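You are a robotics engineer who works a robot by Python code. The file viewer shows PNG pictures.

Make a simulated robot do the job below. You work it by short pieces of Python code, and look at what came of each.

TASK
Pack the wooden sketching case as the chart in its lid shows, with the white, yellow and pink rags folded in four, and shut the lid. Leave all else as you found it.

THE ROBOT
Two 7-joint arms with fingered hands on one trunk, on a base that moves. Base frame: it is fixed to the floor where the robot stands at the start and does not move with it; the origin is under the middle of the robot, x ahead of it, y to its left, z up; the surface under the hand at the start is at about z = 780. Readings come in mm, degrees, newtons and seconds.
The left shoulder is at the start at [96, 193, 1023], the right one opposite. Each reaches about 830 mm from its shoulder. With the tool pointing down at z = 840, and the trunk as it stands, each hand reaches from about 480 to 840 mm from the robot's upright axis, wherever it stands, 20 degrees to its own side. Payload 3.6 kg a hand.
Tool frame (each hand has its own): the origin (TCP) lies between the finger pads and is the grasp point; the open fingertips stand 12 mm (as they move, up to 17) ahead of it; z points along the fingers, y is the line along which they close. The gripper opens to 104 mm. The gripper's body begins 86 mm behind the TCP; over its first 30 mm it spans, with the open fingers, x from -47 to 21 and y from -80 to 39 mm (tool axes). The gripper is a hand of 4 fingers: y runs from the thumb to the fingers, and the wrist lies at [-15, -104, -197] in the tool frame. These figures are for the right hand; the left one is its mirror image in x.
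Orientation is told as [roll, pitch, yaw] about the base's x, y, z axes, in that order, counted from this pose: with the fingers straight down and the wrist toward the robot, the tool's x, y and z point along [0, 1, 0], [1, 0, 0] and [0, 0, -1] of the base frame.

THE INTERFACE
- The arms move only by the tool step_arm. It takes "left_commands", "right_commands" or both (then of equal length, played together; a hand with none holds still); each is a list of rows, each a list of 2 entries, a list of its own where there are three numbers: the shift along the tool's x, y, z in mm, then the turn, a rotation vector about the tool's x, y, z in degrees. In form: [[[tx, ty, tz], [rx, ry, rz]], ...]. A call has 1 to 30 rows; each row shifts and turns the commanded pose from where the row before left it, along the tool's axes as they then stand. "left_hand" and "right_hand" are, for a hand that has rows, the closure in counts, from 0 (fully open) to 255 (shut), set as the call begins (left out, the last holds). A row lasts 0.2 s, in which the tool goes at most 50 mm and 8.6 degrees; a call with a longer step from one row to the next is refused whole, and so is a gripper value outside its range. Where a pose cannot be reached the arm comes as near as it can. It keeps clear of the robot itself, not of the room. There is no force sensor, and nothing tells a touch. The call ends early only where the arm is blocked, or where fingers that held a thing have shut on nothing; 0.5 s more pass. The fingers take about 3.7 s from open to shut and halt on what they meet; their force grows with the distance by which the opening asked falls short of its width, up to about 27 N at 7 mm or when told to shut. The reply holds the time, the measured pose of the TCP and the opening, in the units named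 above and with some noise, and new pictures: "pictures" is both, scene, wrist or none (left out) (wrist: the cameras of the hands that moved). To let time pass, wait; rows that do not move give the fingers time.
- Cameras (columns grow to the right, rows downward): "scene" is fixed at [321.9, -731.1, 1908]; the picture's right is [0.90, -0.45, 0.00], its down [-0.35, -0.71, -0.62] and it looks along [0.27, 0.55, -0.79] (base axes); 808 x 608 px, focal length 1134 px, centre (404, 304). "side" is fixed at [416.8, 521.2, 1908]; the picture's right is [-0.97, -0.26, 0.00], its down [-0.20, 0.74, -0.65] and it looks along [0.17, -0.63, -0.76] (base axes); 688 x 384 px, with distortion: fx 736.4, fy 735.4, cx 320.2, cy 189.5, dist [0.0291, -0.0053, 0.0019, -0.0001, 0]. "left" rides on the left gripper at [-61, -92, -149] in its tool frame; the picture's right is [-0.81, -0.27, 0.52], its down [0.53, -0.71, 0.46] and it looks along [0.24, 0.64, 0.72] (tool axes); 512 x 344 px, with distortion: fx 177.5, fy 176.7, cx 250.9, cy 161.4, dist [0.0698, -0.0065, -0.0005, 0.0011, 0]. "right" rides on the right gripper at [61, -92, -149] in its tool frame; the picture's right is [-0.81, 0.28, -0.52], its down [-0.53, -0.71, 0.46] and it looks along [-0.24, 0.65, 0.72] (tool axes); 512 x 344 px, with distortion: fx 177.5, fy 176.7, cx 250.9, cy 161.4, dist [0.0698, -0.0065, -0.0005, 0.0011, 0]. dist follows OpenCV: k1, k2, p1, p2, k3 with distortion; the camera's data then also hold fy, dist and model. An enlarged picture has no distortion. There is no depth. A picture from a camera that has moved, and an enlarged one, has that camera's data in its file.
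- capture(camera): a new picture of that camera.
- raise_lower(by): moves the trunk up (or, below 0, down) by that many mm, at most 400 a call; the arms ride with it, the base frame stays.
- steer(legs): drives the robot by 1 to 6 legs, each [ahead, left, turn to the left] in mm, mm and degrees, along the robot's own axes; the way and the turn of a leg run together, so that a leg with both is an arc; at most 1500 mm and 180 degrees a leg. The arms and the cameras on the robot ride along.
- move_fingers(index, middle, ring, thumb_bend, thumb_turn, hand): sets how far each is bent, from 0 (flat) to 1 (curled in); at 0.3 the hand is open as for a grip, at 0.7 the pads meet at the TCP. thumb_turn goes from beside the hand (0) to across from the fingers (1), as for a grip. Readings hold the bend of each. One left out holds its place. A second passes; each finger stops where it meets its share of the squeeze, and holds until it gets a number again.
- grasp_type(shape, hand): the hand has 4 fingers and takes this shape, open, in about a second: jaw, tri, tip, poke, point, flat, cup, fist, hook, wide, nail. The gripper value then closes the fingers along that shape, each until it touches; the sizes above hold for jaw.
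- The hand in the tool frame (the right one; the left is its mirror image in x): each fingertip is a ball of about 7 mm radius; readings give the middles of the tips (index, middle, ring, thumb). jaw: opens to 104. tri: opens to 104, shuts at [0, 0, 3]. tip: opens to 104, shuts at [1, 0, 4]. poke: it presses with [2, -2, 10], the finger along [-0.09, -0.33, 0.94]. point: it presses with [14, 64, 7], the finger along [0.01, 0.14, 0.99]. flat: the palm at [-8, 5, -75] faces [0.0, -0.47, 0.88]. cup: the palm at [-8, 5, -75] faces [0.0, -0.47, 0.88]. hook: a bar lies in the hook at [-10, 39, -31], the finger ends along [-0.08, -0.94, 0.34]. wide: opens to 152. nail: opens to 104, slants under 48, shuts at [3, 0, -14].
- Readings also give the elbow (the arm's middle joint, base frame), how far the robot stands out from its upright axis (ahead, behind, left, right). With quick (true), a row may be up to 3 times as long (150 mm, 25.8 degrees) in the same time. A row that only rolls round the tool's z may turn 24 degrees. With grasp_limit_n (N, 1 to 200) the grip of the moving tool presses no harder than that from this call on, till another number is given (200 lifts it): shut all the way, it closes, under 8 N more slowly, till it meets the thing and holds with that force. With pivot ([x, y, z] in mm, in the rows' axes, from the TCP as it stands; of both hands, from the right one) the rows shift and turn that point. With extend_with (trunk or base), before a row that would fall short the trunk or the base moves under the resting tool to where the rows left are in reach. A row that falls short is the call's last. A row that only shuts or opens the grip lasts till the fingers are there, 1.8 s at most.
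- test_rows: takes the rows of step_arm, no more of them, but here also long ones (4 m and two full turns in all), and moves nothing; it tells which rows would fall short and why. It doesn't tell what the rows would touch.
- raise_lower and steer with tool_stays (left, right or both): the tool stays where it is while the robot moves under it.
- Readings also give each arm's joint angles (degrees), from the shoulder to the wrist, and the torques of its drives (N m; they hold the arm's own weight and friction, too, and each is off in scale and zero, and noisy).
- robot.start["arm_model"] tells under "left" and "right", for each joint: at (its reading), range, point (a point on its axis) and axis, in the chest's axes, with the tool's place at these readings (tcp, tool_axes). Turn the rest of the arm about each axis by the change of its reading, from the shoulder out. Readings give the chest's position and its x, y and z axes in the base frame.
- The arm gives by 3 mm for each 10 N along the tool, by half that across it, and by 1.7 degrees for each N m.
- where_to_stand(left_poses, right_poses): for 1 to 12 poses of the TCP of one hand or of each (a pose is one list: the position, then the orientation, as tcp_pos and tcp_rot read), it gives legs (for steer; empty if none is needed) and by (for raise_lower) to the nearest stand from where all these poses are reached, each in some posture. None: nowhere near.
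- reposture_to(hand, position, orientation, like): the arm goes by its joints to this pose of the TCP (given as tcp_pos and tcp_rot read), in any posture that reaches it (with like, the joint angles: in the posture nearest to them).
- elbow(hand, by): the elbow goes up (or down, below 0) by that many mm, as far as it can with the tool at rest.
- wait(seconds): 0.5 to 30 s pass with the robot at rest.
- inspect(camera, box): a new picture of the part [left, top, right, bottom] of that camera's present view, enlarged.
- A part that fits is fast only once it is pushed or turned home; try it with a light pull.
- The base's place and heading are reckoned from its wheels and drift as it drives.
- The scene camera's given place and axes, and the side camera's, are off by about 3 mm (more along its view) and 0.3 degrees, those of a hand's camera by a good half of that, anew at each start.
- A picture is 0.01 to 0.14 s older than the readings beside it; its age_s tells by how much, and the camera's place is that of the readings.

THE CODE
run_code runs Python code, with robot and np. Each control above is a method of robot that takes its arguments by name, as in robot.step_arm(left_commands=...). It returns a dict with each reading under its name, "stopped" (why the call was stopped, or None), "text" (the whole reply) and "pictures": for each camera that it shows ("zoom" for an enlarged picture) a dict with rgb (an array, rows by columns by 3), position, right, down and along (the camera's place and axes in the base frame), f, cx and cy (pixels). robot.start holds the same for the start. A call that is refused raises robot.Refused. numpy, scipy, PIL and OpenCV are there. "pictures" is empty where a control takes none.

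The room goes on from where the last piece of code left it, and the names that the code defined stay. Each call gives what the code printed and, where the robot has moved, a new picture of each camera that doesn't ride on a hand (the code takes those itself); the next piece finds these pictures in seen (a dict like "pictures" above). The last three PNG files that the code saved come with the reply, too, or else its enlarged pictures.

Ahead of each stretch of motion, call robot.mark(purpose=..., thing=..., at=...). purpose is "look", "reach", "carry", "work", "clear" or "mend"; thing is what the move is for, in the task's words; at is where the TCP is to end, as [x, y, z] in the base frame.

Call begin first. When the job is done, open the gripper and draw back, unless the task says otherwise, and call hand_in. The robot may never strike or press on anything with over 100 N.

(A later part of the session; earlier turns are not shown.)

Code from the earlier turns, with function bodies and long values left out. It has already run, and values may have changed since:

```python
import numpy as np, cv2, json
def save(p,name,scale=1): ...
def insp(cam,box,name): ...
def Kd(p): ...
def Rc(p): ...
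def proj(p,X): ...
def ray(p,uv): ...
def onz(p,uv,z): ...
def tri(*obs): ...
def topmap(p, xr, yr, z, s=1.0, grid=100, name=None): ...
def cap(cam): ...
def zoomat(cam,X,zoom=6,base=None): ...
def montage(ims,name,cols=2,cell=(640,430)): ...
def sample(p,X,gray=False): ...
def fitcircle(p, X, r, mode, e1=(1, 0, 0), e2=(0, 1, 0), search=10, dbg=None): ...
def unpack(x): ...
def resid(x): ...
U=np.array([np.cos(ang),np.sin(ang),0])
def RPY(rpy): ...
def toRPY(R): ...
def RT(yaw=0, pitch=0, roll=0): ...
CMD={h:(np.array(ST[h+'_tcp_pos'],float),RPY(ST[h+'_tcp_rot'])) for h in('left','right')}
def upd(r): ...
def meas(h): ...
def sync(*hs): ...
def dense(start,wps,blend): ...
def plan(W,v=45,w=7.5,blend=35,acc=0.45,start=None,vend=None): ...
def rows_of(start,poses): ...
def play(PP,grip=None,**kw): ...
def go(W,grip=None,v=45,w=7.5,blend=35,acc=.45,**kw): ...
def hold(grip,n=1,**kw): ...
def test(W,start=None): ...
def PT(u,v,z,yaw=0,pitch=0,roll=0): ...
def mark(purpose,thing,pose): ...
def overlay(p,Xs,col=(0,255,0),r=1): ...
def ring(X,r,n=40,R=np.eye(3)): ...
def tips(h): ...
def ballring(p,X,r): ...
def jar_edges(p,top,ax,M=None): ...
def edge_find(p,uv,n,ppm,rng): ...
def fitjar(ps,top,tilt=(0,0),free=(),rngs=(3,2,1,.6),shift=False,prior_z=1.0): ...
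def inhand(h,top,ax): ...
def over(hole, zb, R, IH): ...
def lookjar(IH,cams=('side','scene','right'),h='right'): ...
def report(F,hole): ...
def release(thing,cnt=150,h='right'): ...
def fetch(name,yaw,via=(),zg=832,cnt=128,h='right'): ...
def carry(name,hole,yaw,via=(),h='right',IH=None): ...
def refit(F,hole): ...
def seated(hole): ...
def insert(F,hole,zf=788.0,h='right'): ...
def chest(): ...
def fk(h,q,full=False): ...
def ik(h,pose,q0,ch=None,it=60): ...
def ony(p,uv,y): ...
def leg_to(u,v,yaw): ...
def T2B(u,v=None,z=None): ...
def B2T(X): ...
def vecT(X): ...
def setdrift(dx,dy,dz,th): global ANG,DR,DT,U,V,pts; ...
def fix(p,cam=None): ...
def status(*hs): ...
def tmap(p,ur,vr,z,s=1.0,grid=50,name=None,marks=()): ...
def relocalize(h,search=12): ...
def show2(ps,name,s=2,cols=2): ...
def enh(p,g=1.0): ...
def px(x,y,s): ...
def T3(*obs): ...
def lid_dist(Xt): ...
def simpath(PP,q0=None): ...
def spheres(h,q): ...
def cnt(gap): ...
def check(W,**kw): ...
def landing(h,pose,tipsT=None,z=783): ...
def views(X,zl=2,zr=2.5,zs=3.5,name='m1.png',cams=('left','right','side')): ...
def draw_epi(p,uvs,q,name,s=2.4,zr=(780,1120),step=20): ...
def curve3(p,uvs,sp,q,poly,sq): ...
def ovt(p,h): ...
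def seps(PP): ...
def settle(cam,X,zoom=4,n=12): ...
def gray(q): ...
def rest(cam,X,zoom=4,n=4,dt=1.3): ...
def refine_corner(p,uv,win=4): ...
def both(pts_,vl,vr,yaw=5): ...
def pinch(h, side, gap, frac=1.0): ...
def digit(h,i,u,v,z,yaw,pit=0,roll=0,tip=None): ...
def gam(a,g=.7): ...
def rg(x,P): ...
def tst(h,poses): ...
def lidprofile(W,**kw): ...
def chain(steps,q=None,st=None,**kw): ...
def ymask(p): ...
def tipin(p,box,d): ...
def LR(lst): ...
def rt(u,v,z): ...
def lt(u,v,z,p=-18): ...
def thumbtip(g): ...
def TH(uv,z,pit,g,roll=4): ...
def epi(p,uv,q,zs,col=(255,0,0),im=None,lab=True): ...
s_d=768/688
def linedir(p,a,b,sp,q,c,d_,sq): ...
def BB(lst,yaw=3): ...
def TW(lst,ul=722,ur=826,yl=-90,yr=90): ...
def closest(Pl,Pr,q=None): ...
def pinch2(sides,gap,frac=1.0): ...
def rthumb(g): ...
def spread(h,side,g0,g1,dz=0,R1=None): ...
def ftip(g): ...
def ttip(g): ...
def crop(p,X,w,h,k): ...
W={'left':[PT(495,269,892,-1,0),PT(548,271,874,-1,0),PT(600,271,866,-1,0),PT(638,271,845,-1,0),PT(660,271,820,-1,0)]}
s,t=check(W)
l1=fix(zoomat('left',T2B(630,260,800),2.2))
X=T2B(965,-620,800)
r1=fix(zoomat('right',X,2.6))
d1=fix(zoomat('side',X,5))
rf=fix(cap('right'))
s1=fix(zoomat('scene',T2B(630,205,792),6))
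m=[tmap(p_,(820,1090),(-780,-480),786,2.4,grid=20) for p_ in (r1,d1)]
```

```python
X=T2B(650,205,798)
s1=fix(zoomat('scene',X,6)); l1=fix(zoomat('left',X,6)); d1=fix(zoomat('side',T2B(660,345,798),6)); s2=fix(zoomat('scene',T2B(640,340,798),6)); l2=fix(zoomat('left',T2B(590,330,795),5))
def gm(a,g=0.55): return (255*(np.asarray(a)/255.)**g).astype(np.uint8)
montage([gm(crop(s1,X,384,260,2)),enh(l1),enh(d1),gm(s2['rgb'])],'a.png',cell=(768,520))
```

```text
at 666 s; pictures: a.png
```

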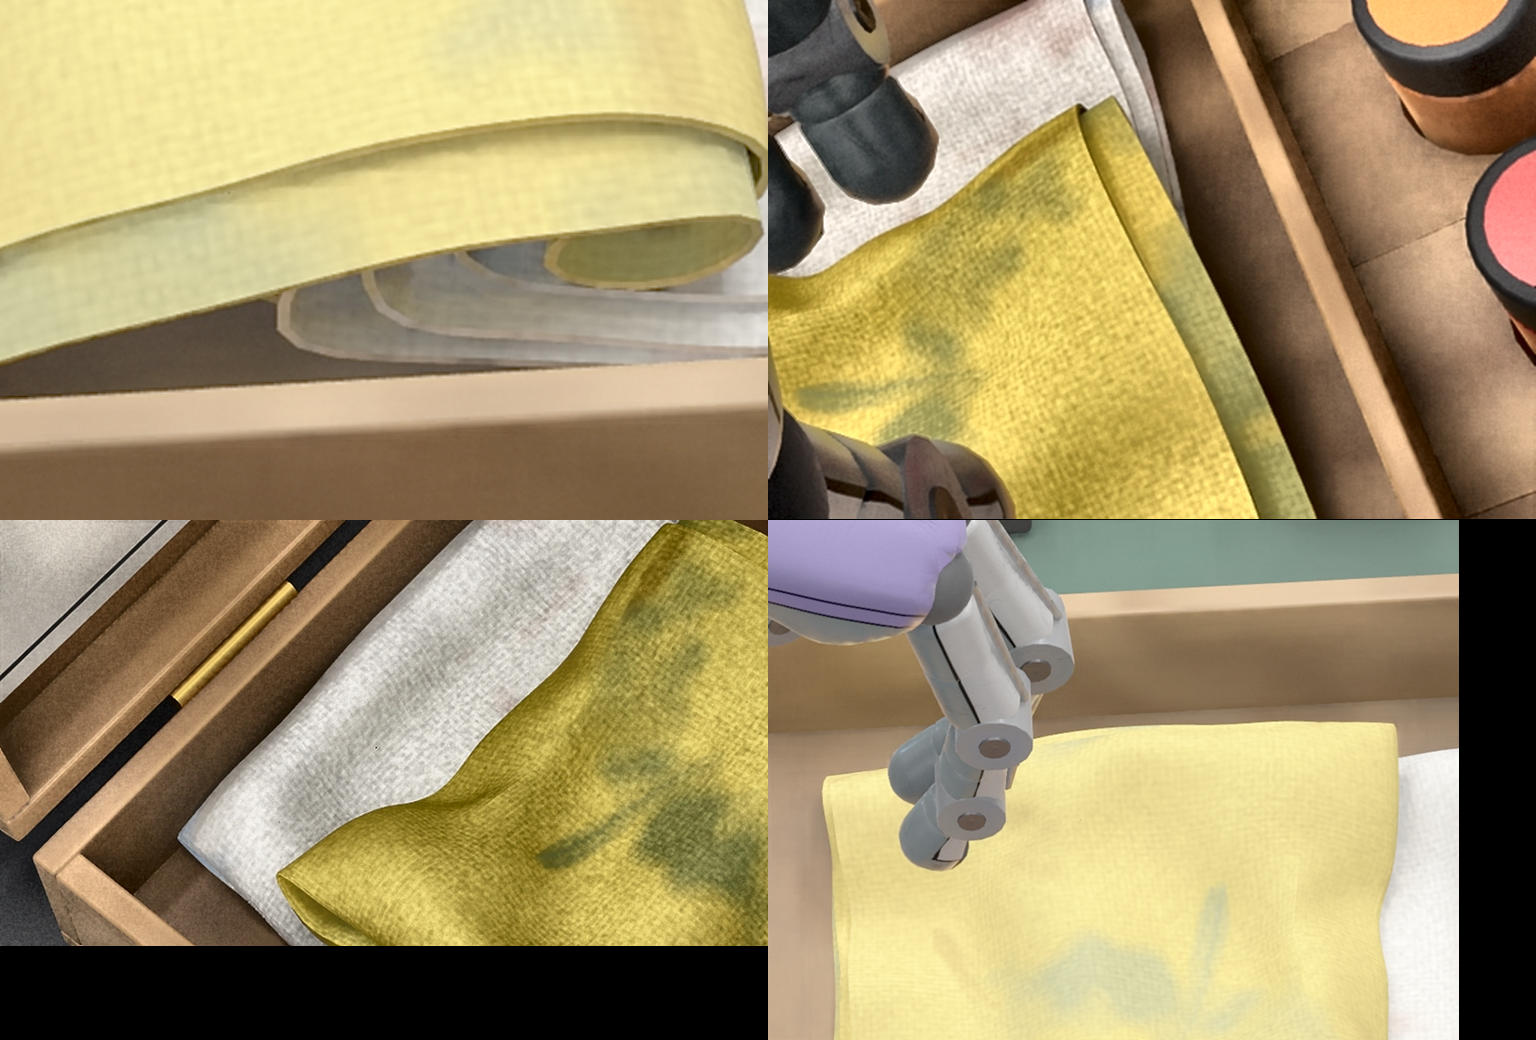

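```python
for yw_ in (89,-88):
    W={'left':[PT(590,245,915,yw_*0.6,0),PT(613,272,835,yw_,0),PT(613,272,803,yw_,0),PT(587,272,803,yw_,0)]}
    check(W)
```

```text
{'ik': 0, 'lid': 79, 'arms': 410, 'wall': 378, 'q': {'left': array([129.,  97., -96., 115.,  53., -98., 106.])}, 'elb': {'left': array([ 288.,  230., 1018.])}} every row is in reach
{'ik': 0, 'lid': 92, 'arms': 409, 'wall': 400, 'q': {'left': array([ 135.,   85., -104.,   60.,  128., -100., -112.])}, 'elb': {'left': array([ 352.,  226., 1022.])}} every row is in reach
at 666 s; pictures: scene, side
```

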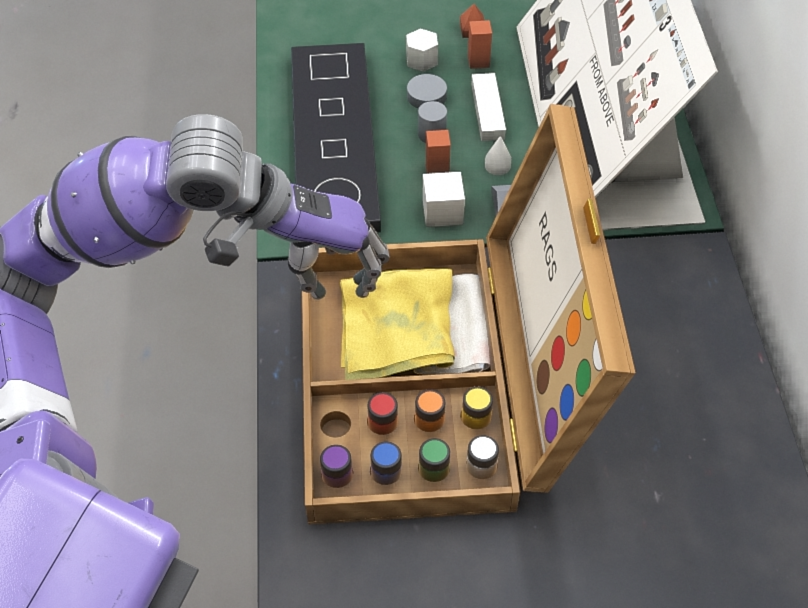

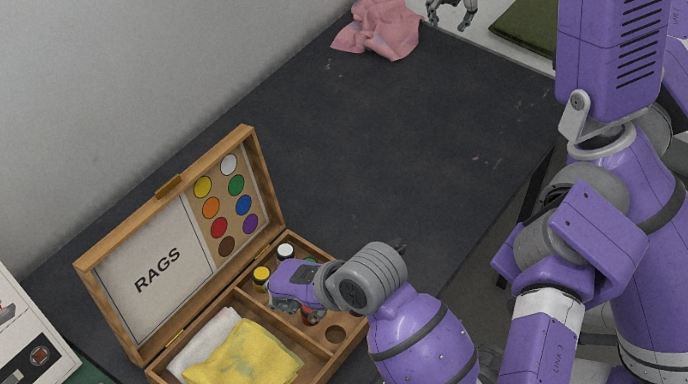

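```python
W={'left':[PT(592,245,915,-52,0),PT(620,272,838,-92,0),PT(619,272,803.5,-92,0)]}
s,t=check(W,v=[34,30,14],w=8.2,blend=25)
if 'short' not in t:
    mark('mend','white rag',PT(593,272,803))
    go(W,{'left':cnt(78)},v=[34,30,14],w=8.2,blend=25)
    status('left'); print([B2T(t_).round(1) for t_ in tips('left')])
    X=T2B(640,250,800)
    s0=fix(zoomat('scene',X,4.5))
    go({'left':[PT(592,272,803.5,-92,0)]},v=8)
    status('left'); print([B2T(t_).round(1) for t_ in tips('left')])
    s1=fix(zoomat('scene',X,4.5)); s2=fix(zoomat('scene',T2B(630,205,798),6)); l1=fix(zoomat('left',T2B(620,300,800),1.3))
    montage([s0,s1,gm(crop(s2,T2B(630,205,798),512,346,1.5)),enh(l1)],'a.png',cell=(768,578))
```

```text
{'ik': 0, 'lid': 82, 'arms': 408, 'wall': 386, 'q': {'left': array([ 132.,   76., -104.,   49.,  129., -103., -118.])}, 'elb': {'left': array([ 399.,  214., 1025.])}} every row is in reach
left T [619.4 271.3 805.9] rpy [  0.5  -0.6 -92.2] err [ 0.4 -0.7  2.4] [-0.7 -0.2 -0.2] gap 75.7 q [128.5, 76.3, -98.5, 47.9, 127.7, -104.0, -118.4] elb [ 399.  213. 1023.]
t 670.1 stopped None
[array([608.9, 226.2, 802.2]), array([626.5, 225. , 804.1]), array([644.2, 278.5, 861.6]), array([620.6, 317.6, 802.6])]
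left T [593.4 270.5 805.6] rpy [  0.4  -0.6 -92.2] err [ 1.4 -1.5  2.1] [-0.7 -0.1 -0.2] gap 71.0 q [128.5, 82.4, -97.4, 56.2, 126.8, -103.0, -116.3] elb [ 368.  223. 1023.]
t 671.7 stopped None
[array([583.7, 229.1, 802. ]), array([600.4, 226.8, 802.5]), array([618.1, 276.1, 866.1]), array([594.5, 308.4, 801.3])]
at 672 s; pictures: scene, side, a.png
```

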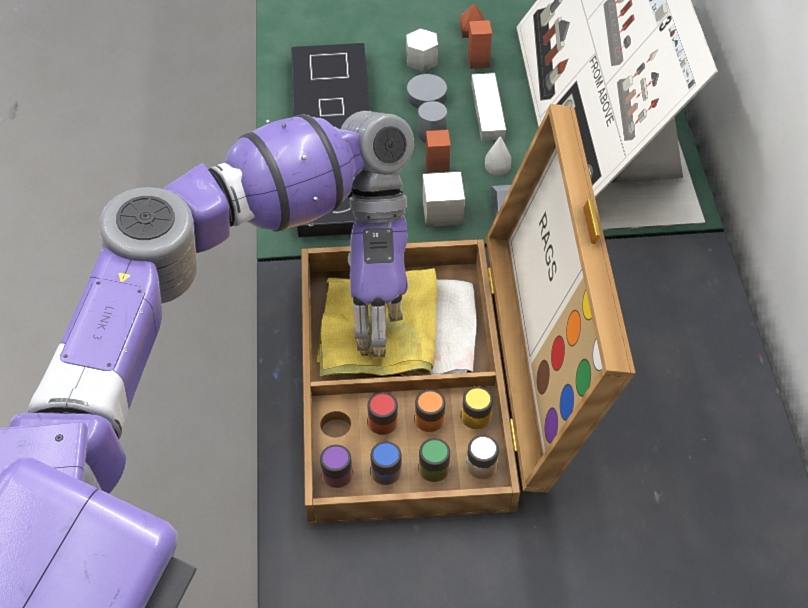

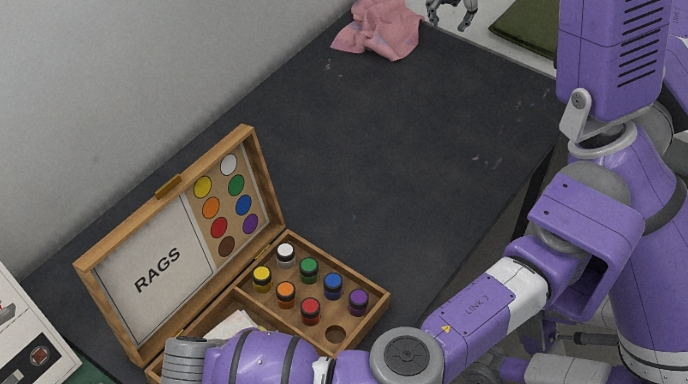

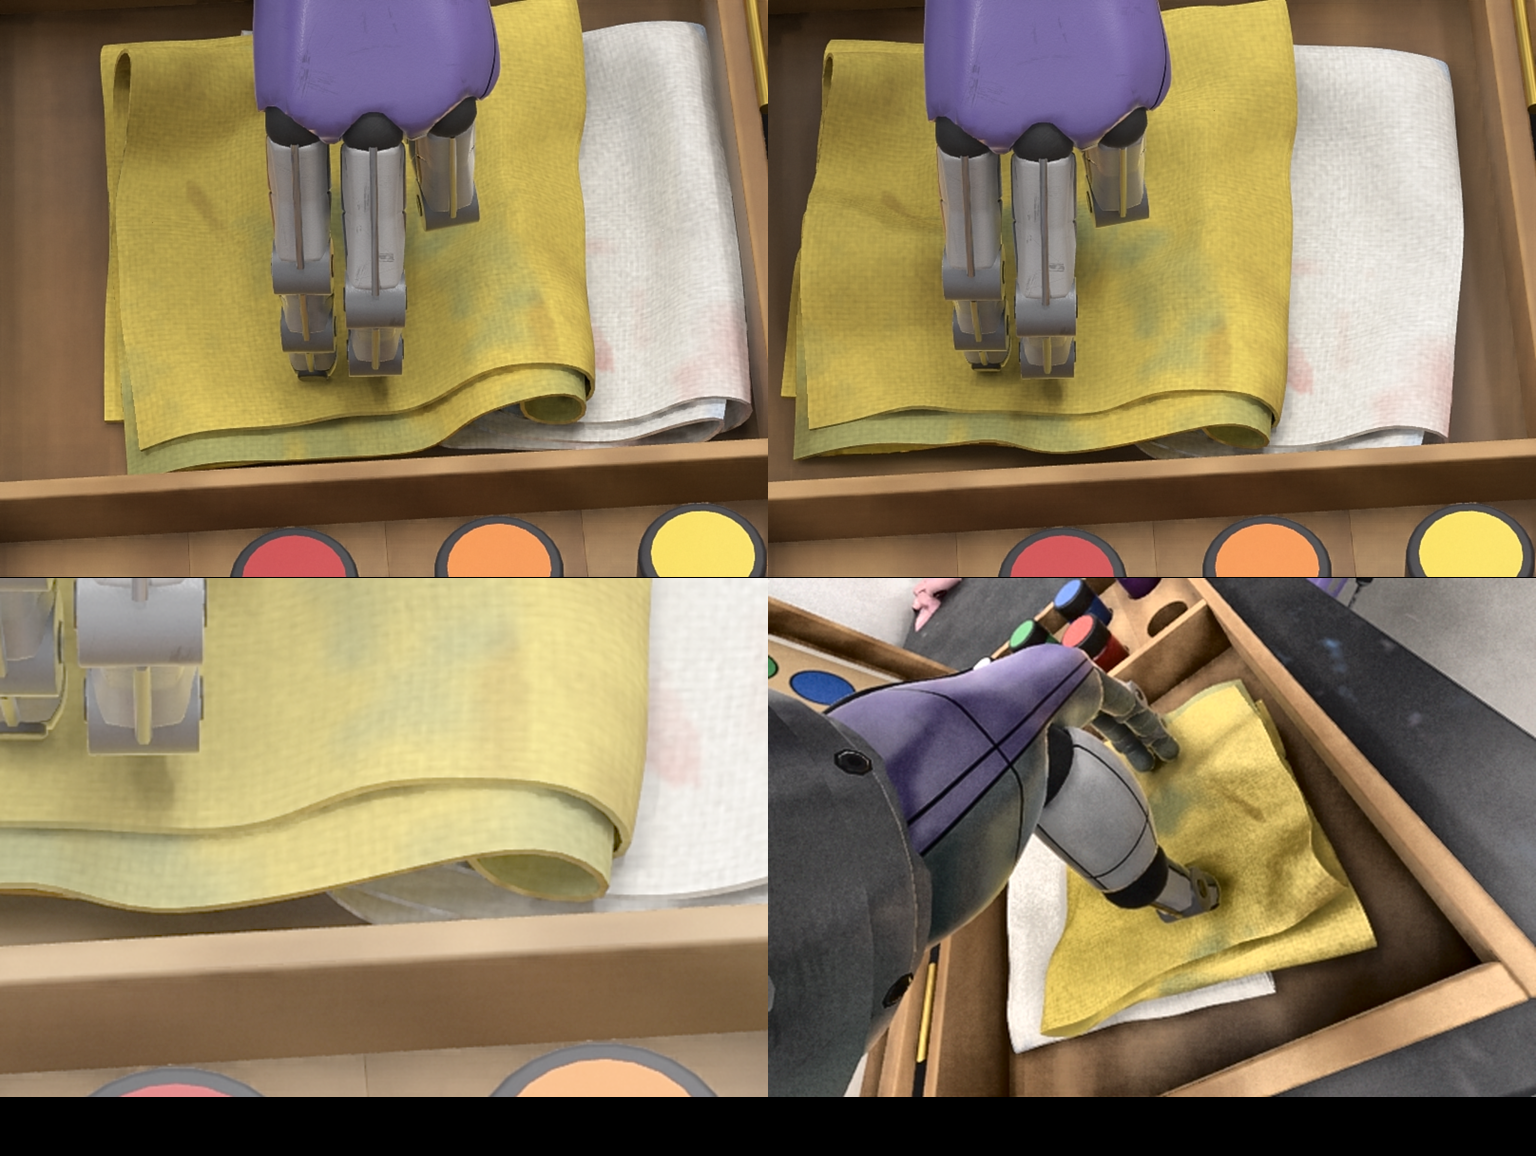

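```python
mark('clear','white rag',PT(590,262,900))
go({'left':[PT(592,272,830,-92,0),PT(585,258,895,-80,-3)]},{'left':cnt(78)},v=28,blend=12)
status('left')
X=T2B(620,270,800)
s1=fix(zoomat('scene',X,4)); s2=fix(zoomat('scene',T2B(620,205,798),6)); l1=fix(zoomat('left',T2B(630,290,800),1.7))
montage([s1,gm(crop(s2,T2B(620,205,798),512,346,1.5)),enh(l1)],'a.png',cell=(768,578))
m=[tmap(p_,(510,740),(170,380),793,3,grid=20) for p_ in (s1,l1)]
montage(m,'b.png',cell=(630,690))
```

```text
left T [584.9 257.4 894.4] rpy [  0.2  -3.  -80.2] err [-0.1 -0.6 -0.6] [-0.  -0.2 -0.2] gap 78.4 q [136.5, 88.3, -87.4, 64.3, 125.6, -108.1, -94.2] elb [ 334.  228. 1032.]
t 673.8 stopped None
at 674 s; pictures: scene, side, a.png, b.png
```

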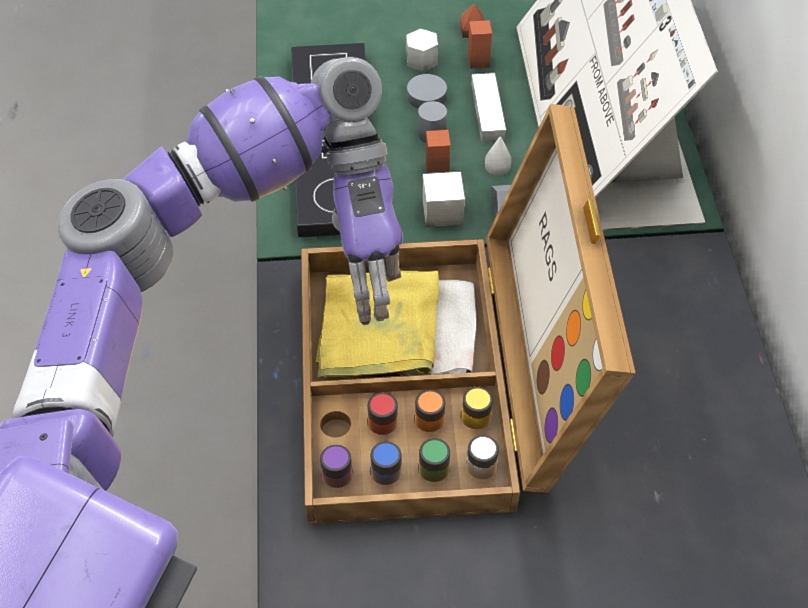

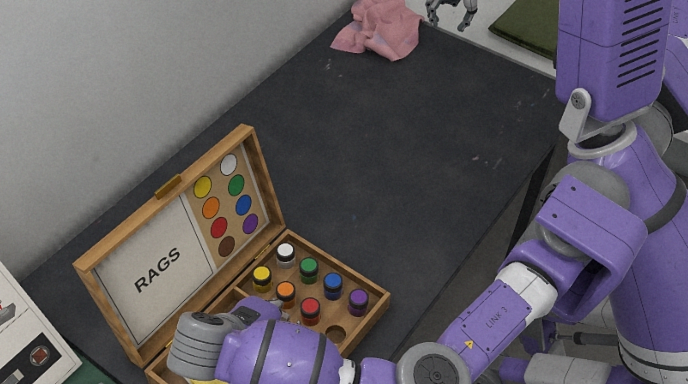

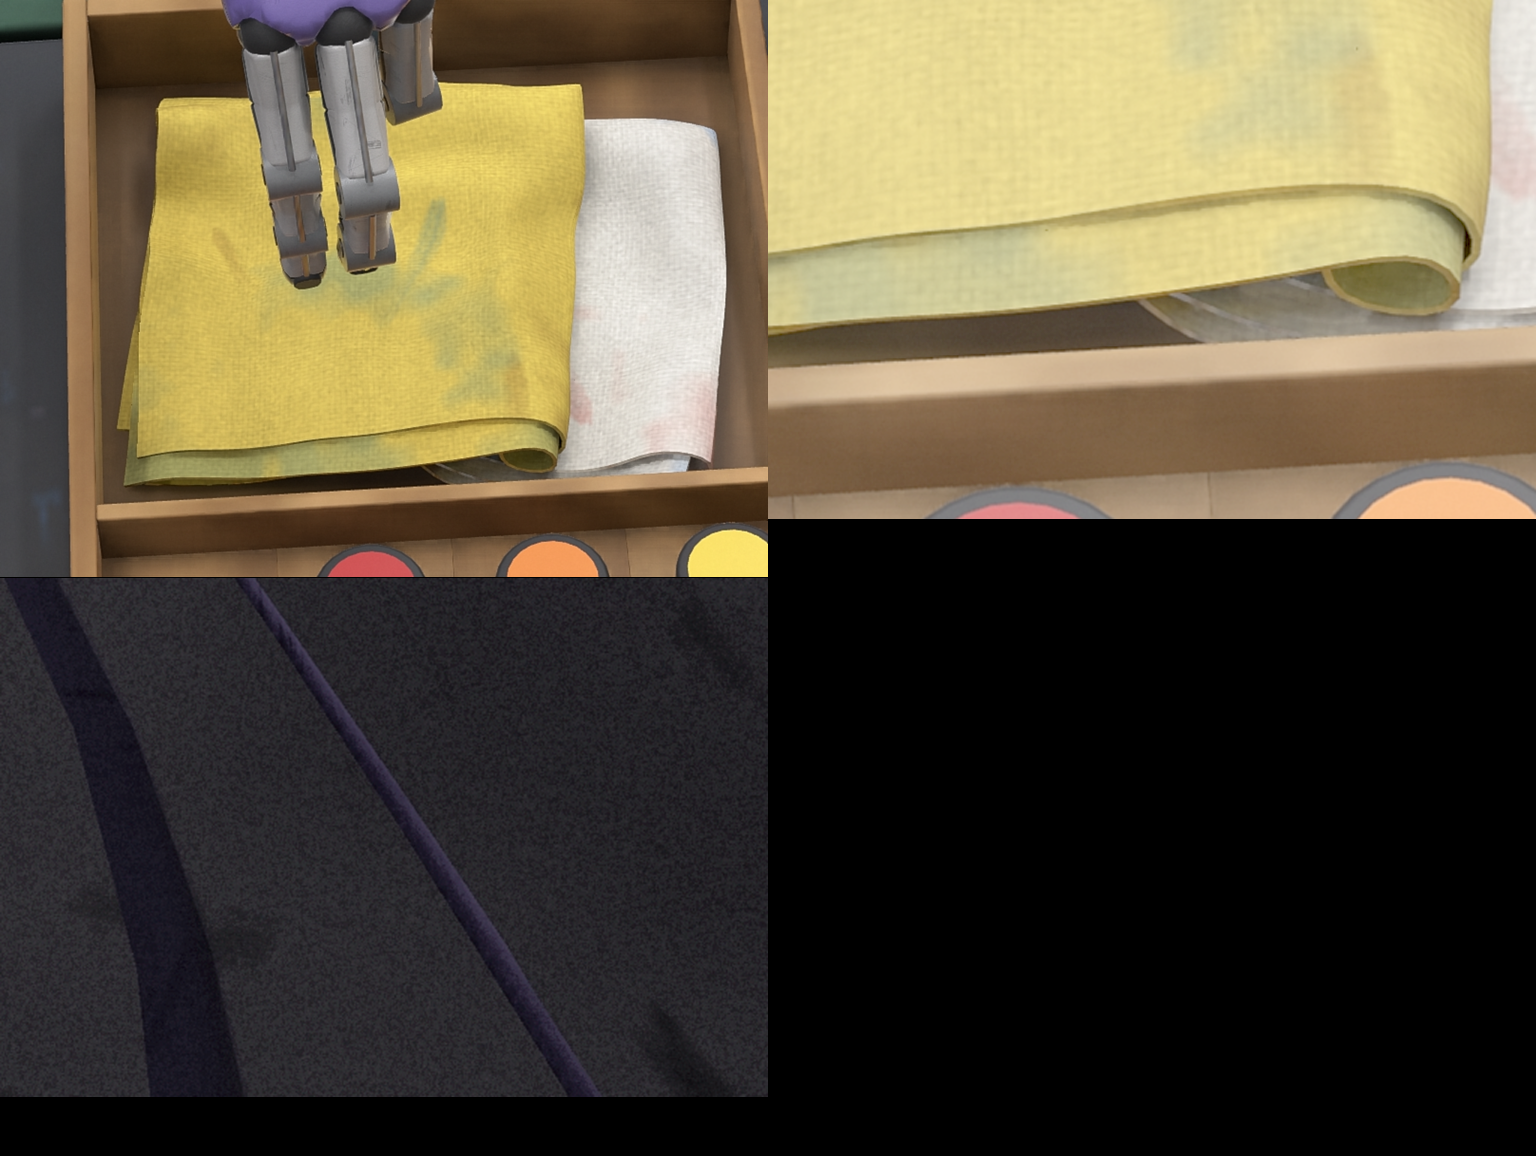

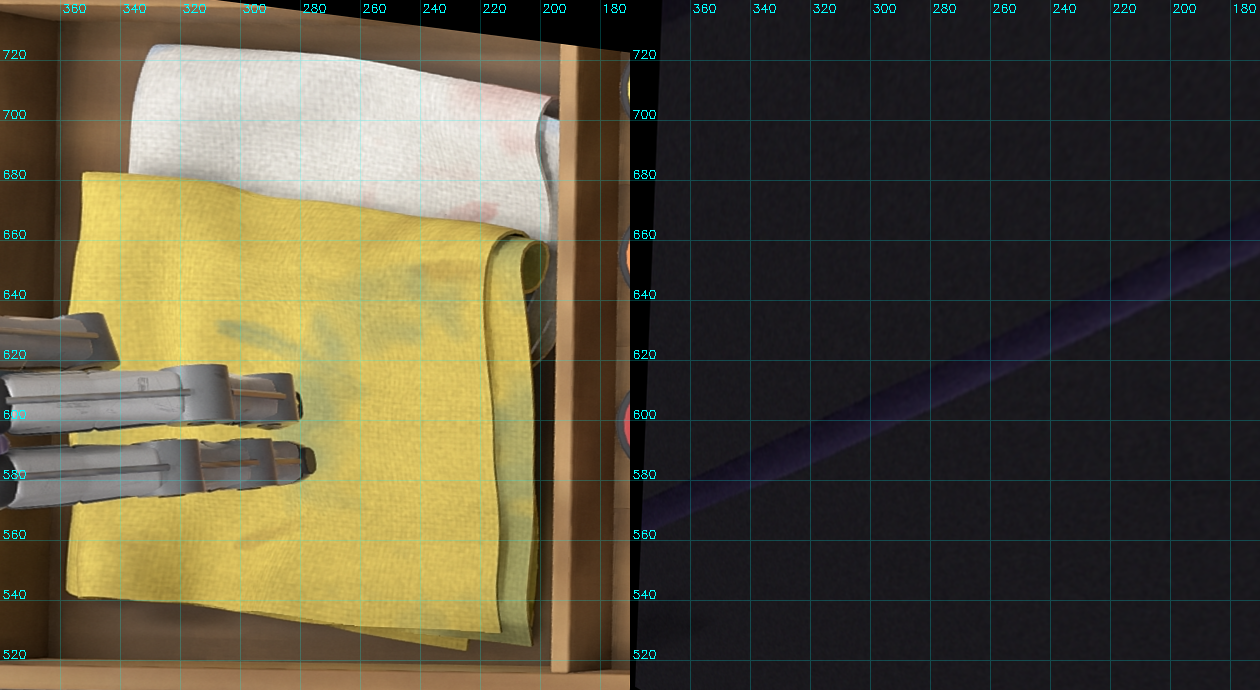

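```python
W={'left':[PT(585,200,975,-55,-5,-8),PT(650,-40,1010,-32,-3,-32),PT(740,-250,975,-18,0,-58)],'right':[PT(775,-588,905,16,-4),PT(810,-580,875,10,-2),PT(838,-572,845,5,0)]}
s,t=check(W,v=44,w=8,blend=60)
if 'short' not in t and s['lid']>10:
    mark('reach','pink rag',PT(880,-560,792))
    go(W,{'left':cnt(32)},v=44,w=8,blend=60)
    status()
    X=T2B(900,-555,795)
    r1=fix(zoomat('right',X,2.6)); l1=fix(zoomat('left',T2B(950,-600,800),5)); d1=fix(zoomat('side',X,6)); s1=fix(zoomat('scene',T2B(620,270,800),4))
    montage([enh(r1),enh(l1),enh(d1),s1],'a.png',cell=(768,520))
```

```text
{'ik': 0, 'lid': 72, 'arms': 251, 'wall': 181, 'q': {'left': array([134.,  56., -92., 108., 121., -31.,  41.]), 'right': array([-27., 123.,  56.,  93.,  82., -46.,  36.])}, 'elb': {'left': array([ 496.,  159., 1049.]), 'right': array([ 477., -717., 1093.])}} every row is in reach
left T [ 738.1 -251.4  974.8] rpy [-58.   -0.2 -18.3] err [-1.9 -1.4 -0.2] [-0.1 -0.2 -0.3] gap 33.1 q [133.3, 55.6, -91.1, 108.3, 120.3, -31.1, 41.2] elb [ 496.  159. 1048.]
right T [ 838.  -572.4  844.2] rpy [-0.1 -0.2  5.1] err [-0.  -0.4 -0.8] [-0.2 -0.2  0.1] gap 41.3 q [-27.2, 122.7, 56.2, 93.5, 81.8, -45.9, 36.4] elb [ 477. -717. 1094.]
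t 677.4 stopped None
at 677 s; pictures: scene, side, a.png
```

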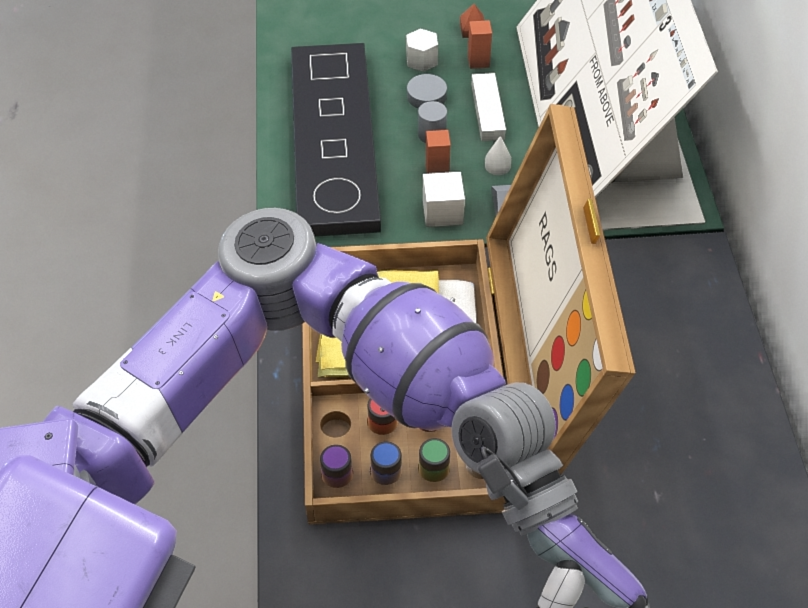

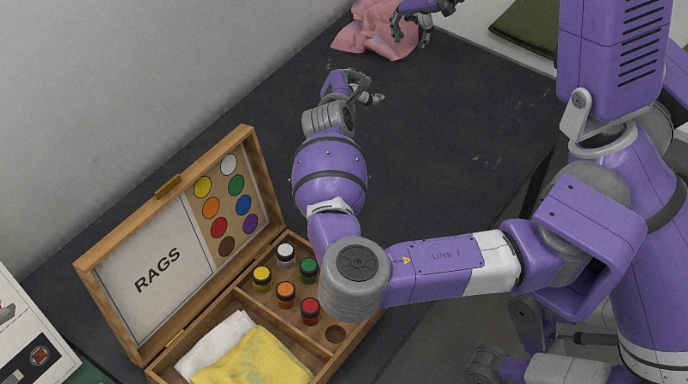

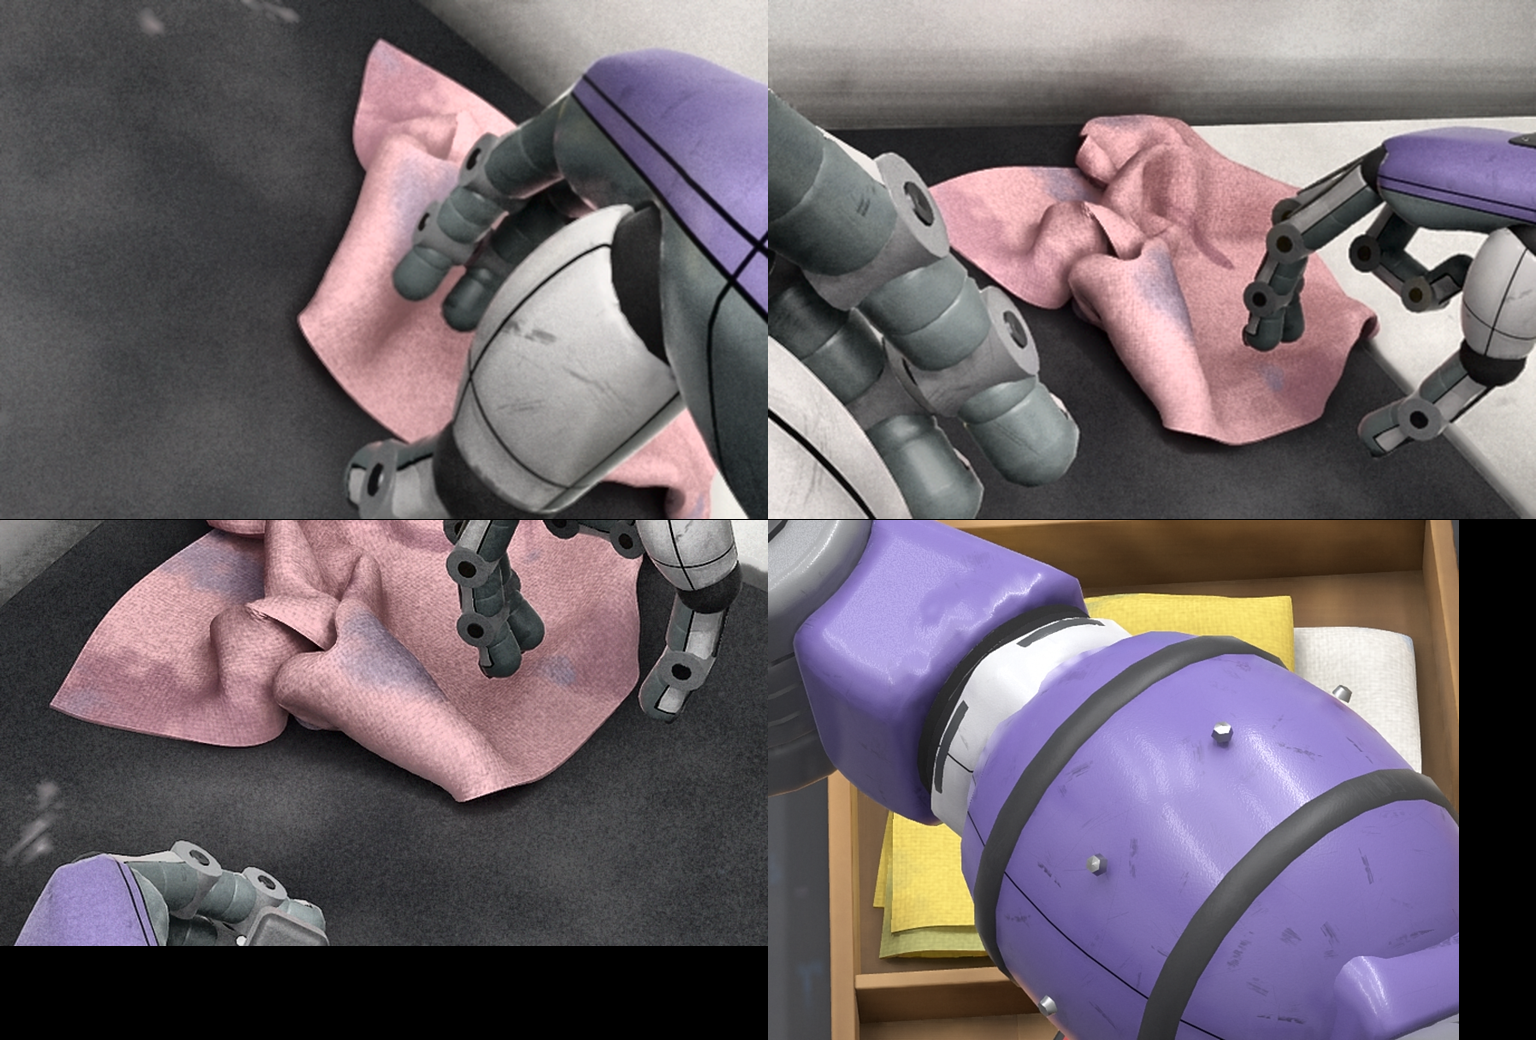

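```python
Pc=T3((r1,px(380,38,1.5)),(d1,px(50,185,s_d)))
G=PT(985,-525,790,8,-0.5)
W={'right':[PT(880,-552,880,6,-4),PT(975,-527,868,8,-6),PT(984,-525,822,8,-1),G]}
check(W)
W2={'right':[PT(966,-528,790,8,-0.5),PT(966,-548,860,8,-10),PT(960,-600,980,8,-25),PT(940,-620,1100,8,-32),PT(900,-600,1190,8,-32),PT(780,-480,1190,8,-15),PT(715,-420,1150,8,-5)]}
check({'right':W['right']+W2['right']})
```

```text
[1018.7 -503.6  782.7] [0.6, 0.6]
{'ik': np.float64(29.1), 'lid': 474, 'arms': 223, 'wall': 50, 'q': {'right': array([-60., 145.,  95.,  50.,  77., -48.,  14.])}, 'elb': {'right': array([ 571., -623.,  996.])}} right hand would fall short: row 6, 7 (row 6: joint 2 at its end (1 is at the shoulder); short by 25.0 mm and 2.0 degrees; another posture of the arm reaches the last pose; with extend_with the robot looks for a place from which the rows are in reach)
{'ik': np.float64(29.5), 'lid': 436, 'arms': 222, 'wall': 49, 'q': {'right': array([ -8., 135.,  92., 100.,  96., -89.,  49.])}, 'elb': {'right': array([ 468., -669., 1196.])}} right hand would fall short: row 5, 6 (row 5: joint 2 at its end (1 is at the shoulder); short by 8.0 mm and 0.0 degrees; another posture of the arm reaches the last pose; with extend_with the robot looks for a place from which the rows are in reach)
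at 677 s; pictures: scene, side
```

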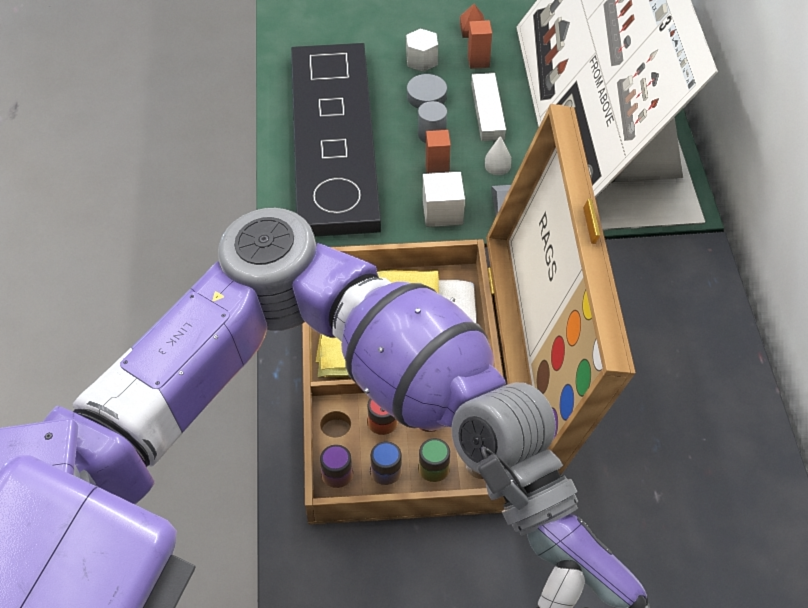

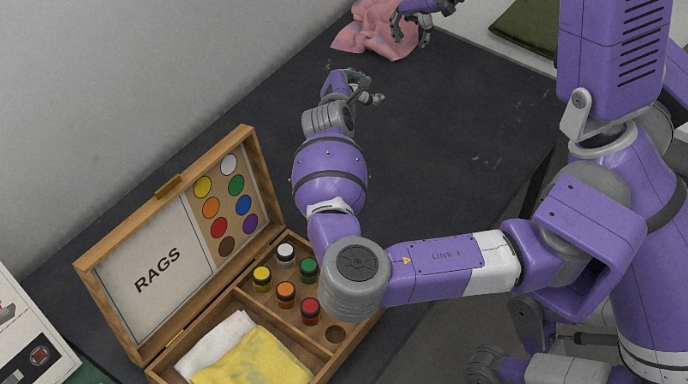

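```python
T3((l1,px(507,378,1.5)),(d1,px(555,150,s_d)))
T3((l1,px(396,428,1.5)),(d1,px(461,281,s_d)),(r1,px(298,320,1.5)))
T3((l1,px(387,245,1.5)),(d1,px(352,82,s_d)))
T3((l1,px(314,207,1.5)),(d1,px(247,87,s_d)))
T3((l1,px(348,254,1.5)),(d1,px(325,128,s_d)))
r2=fix(zoomat('right',T2B(865,-580,790),2.2)); l2=fix(zoomat('left',T2B(880,-590,790),6))
m=[tmap(p_,(830,960),(-680,-510),788,4,grid=10) for p_ in (r2,l2)]
montage(m+[enh(r2),enh(l2)],'a.png',cell=(680,520))
```

```text
[ 873.3 -610.9  798.8] [0.0, 0.0]
[ 868.6 -543.8  784.9] [2.0, 0.7, 2.2]
[ 939.8 -575.7  820. ] [1.0, 1.0]
[ 966.3 -549.6  821.3] [0.2, 0.2]
[ 930.1 -540.5  826.2] [2.9, 2.9]
at 677 s; pictures: a.png
```

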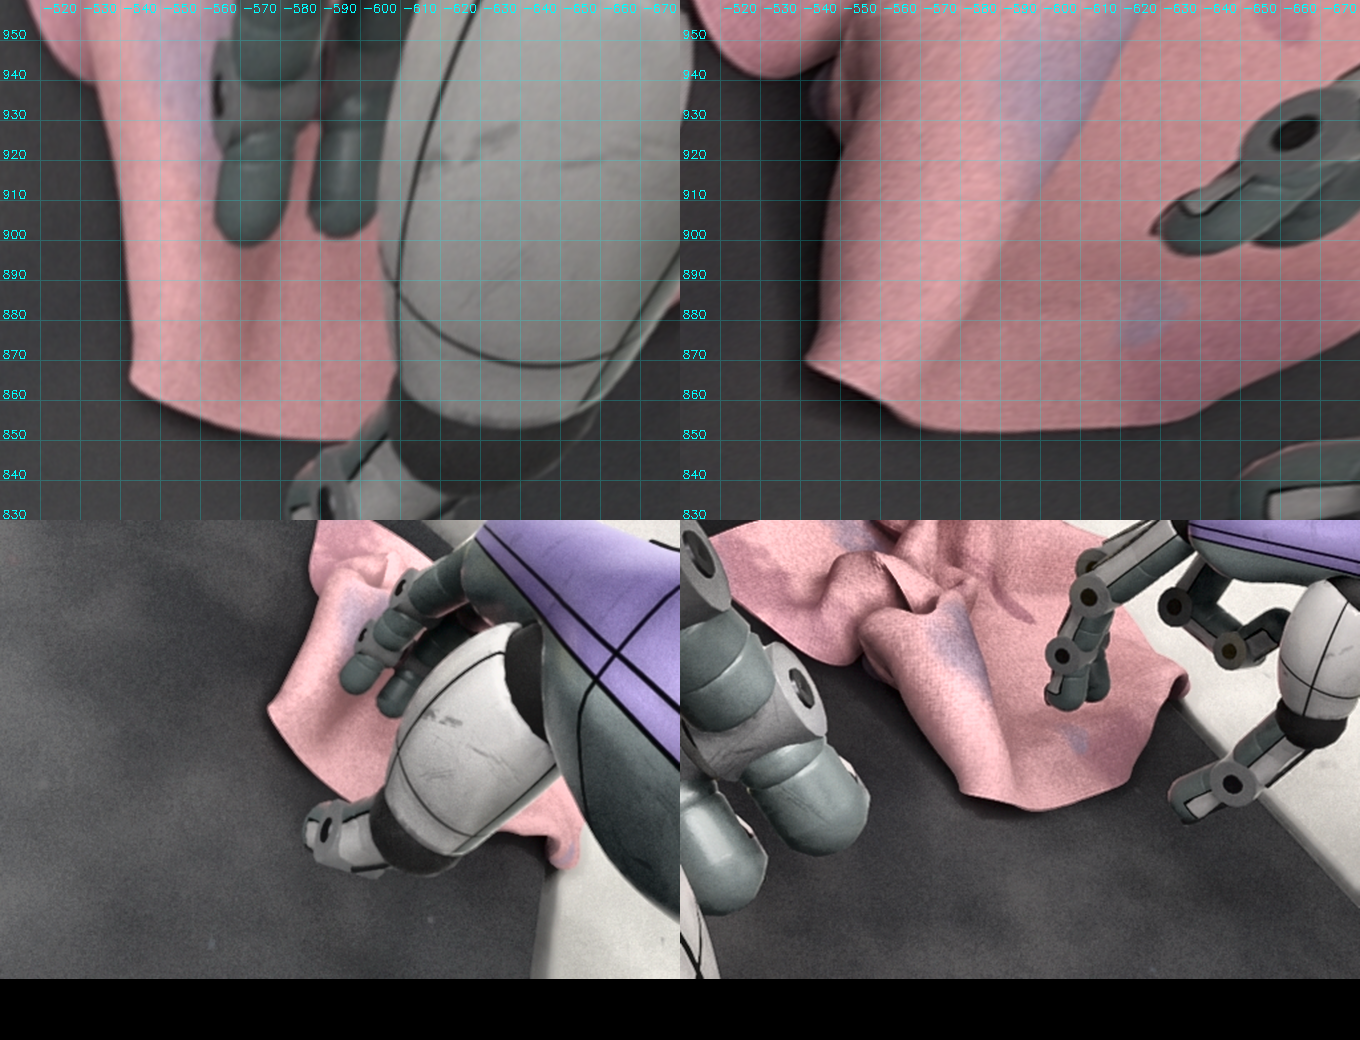

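```python
PR=digit('right',3,858.5,-592,787.3,-3,-0.5)
mark('reach','pink rag',PR)
go({'right':[(PR[0]+np.array([0,0,38.])-6*U,PR[1]),(PR[0]+np.array([0,0,7.]),PR[1])]},v=[22,12],w=5,blend=15)
status('right'); print([B2T(t_).round(1) for t_ in tips('right')])
e_=meas('right')[0][2]-CMD['right'][0][2]
if e_<1.5:
    go({'right':[PR]},v=7)
    status('right'); print([B2T(t_).round(1) for t_ in tips('right')])
X=T2B(890,-590,795)
r1=fix(zoomat('right',X,2.2)); l1=fix(zoomat('left',T2B(930,-600,800),5))
montage([enh(r1),enh(l1)],'a.png',cell=(768,520))
```

```text
right T [ 888.5 -594.   797.6] rpy [ 0.  -0.4 -2.9] err [ 0.3 -0.6  0.1] [0.  0.1 0.1] gap 41.3 q [-35.8, 131.0, 54.8, 78.4, 81.6, -39.9, 40.9] elb [ 517. -688. 1077.]
t 679.0 stopped None
[array([ 916.9, -586.4,  793.4]), array([ 915.9, -603.8,  793.2]), array([ 879.9, -618.3,  852.6]), array([ 858.7, -592.6,  794.4])]
right T [ 888.8 -593.4  793.6] rpy [ 0.1 -0.9 -2.9] err [0.5 0.1 3.1] [-0.1 -0.4  0.1] gap 41.7 q [-36.2, 131.0, 54.6, 78.5, 80.6, -39.0, 42.0] elb [ 517. -688. 1075.]
t 680.1 stopped None
[array([ 917.2, -585.7,  789.7]), array([ 916.2, -603.2,  789.5]), array([ 879.7, -617.7,  848.5]), array([ 859.1, -592. ,  790.2])]
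at 680 s; pictures: scene, side, a.png
```

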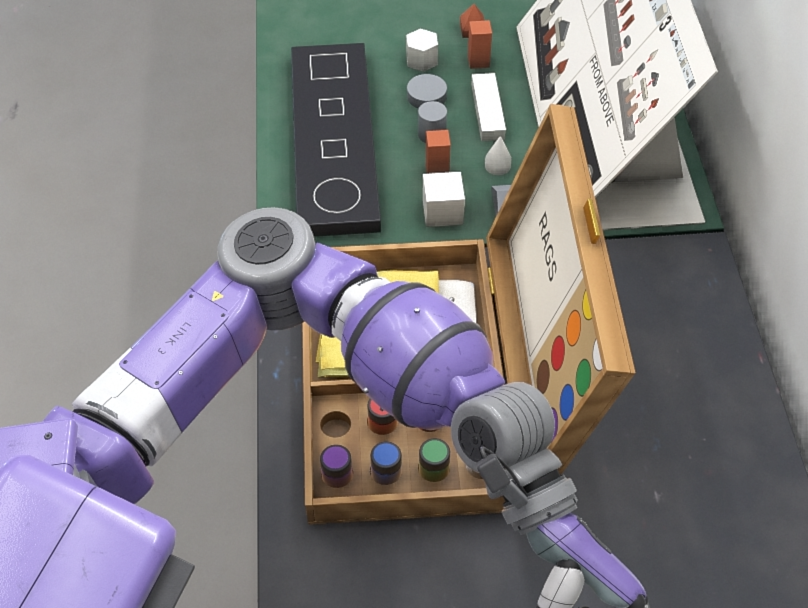

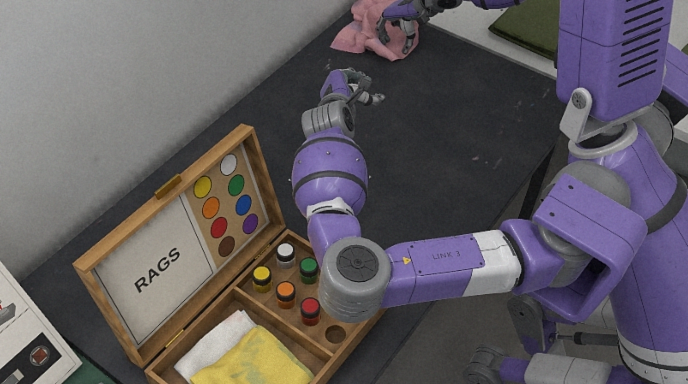

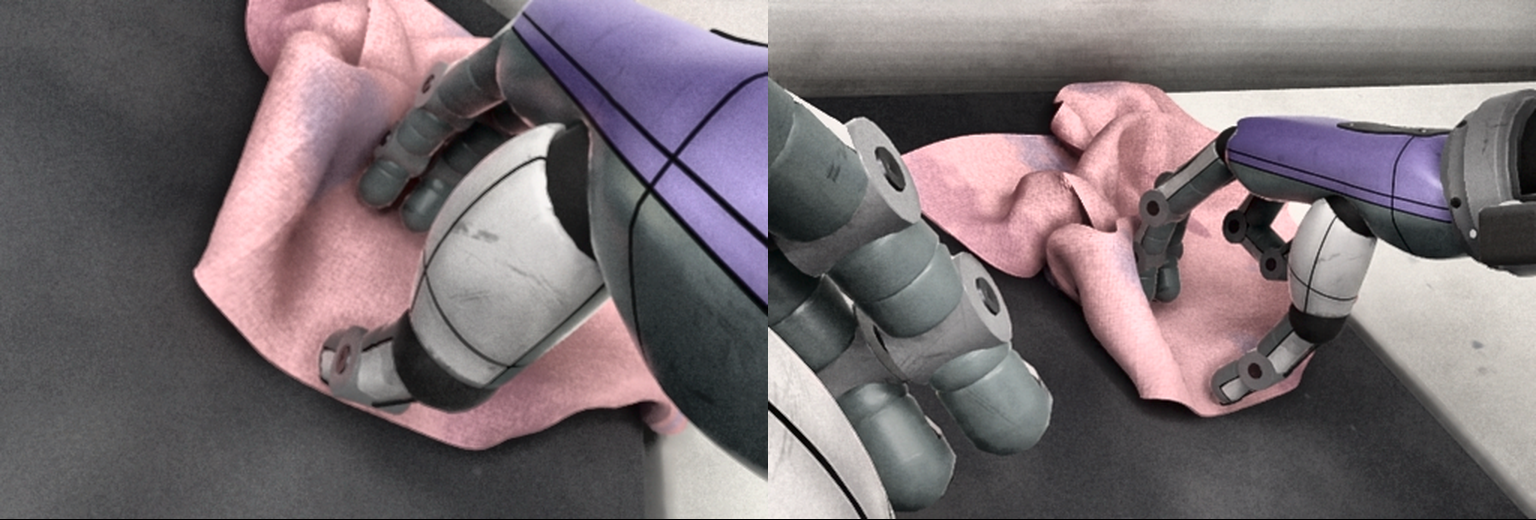

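```python
pinch('right',+1,42)
status('right')
W={'right':[PT(915,-598,840,-3,-4),PT(940,-612,915,-2,-16)]}
s,t=check(W)
if 'short' not in t:
    mark('carry','pink rag',PT(715,-430,1150))
    go(W,v=22,w=5,blend=25)
    status('right')
    X=T2B(960,-620,820)
    r1=fix(zoomat('right',X,1.4)); l1=fix(zoomat('left',T2B(960,-620,840),4)); d1=fix(zoomat('side',X,5))
    montage([enh(r1),enh(l1),enh(d1)],'a.png',cell=(768,520))
```

```text
right T [ 909.8 -594.3  794.4] rpy [ 0.1 -0.7 -2.9] err [0.6 0.2 3.9] [ 0.  -0.2  0.1] gap 0.0 q [-38.6, 134.7, 56.2, 70.9, 86.0, -38.7, 36.0] elb [ 533. -672. 1070.]
t 682.4 stopped None
{'ik': 0, 'lid': 519, 'arms': 262, 'wall': 91, 'q': {'right': array([-29., 130.,  58.,  75.,  78., -35.,  39.])}, 'elb': {'right': array([ 505., -691., 1104.])}} every row is in reach
right T [ 939.2 -612.7  915.5] rpy [  0.3 -16.2  -2. ] err [-0.8 -0.7  0.5] [ 0.2 -0.3  0.1] gap 0.0 q [-28.5, 129.3, 58.9, 75.5, 77.9, -35.8, 38.6] elb [ 503. -693. 1101.]
t 685.2 stopped None
at 686 s; pictures: scene, side, a.png
```

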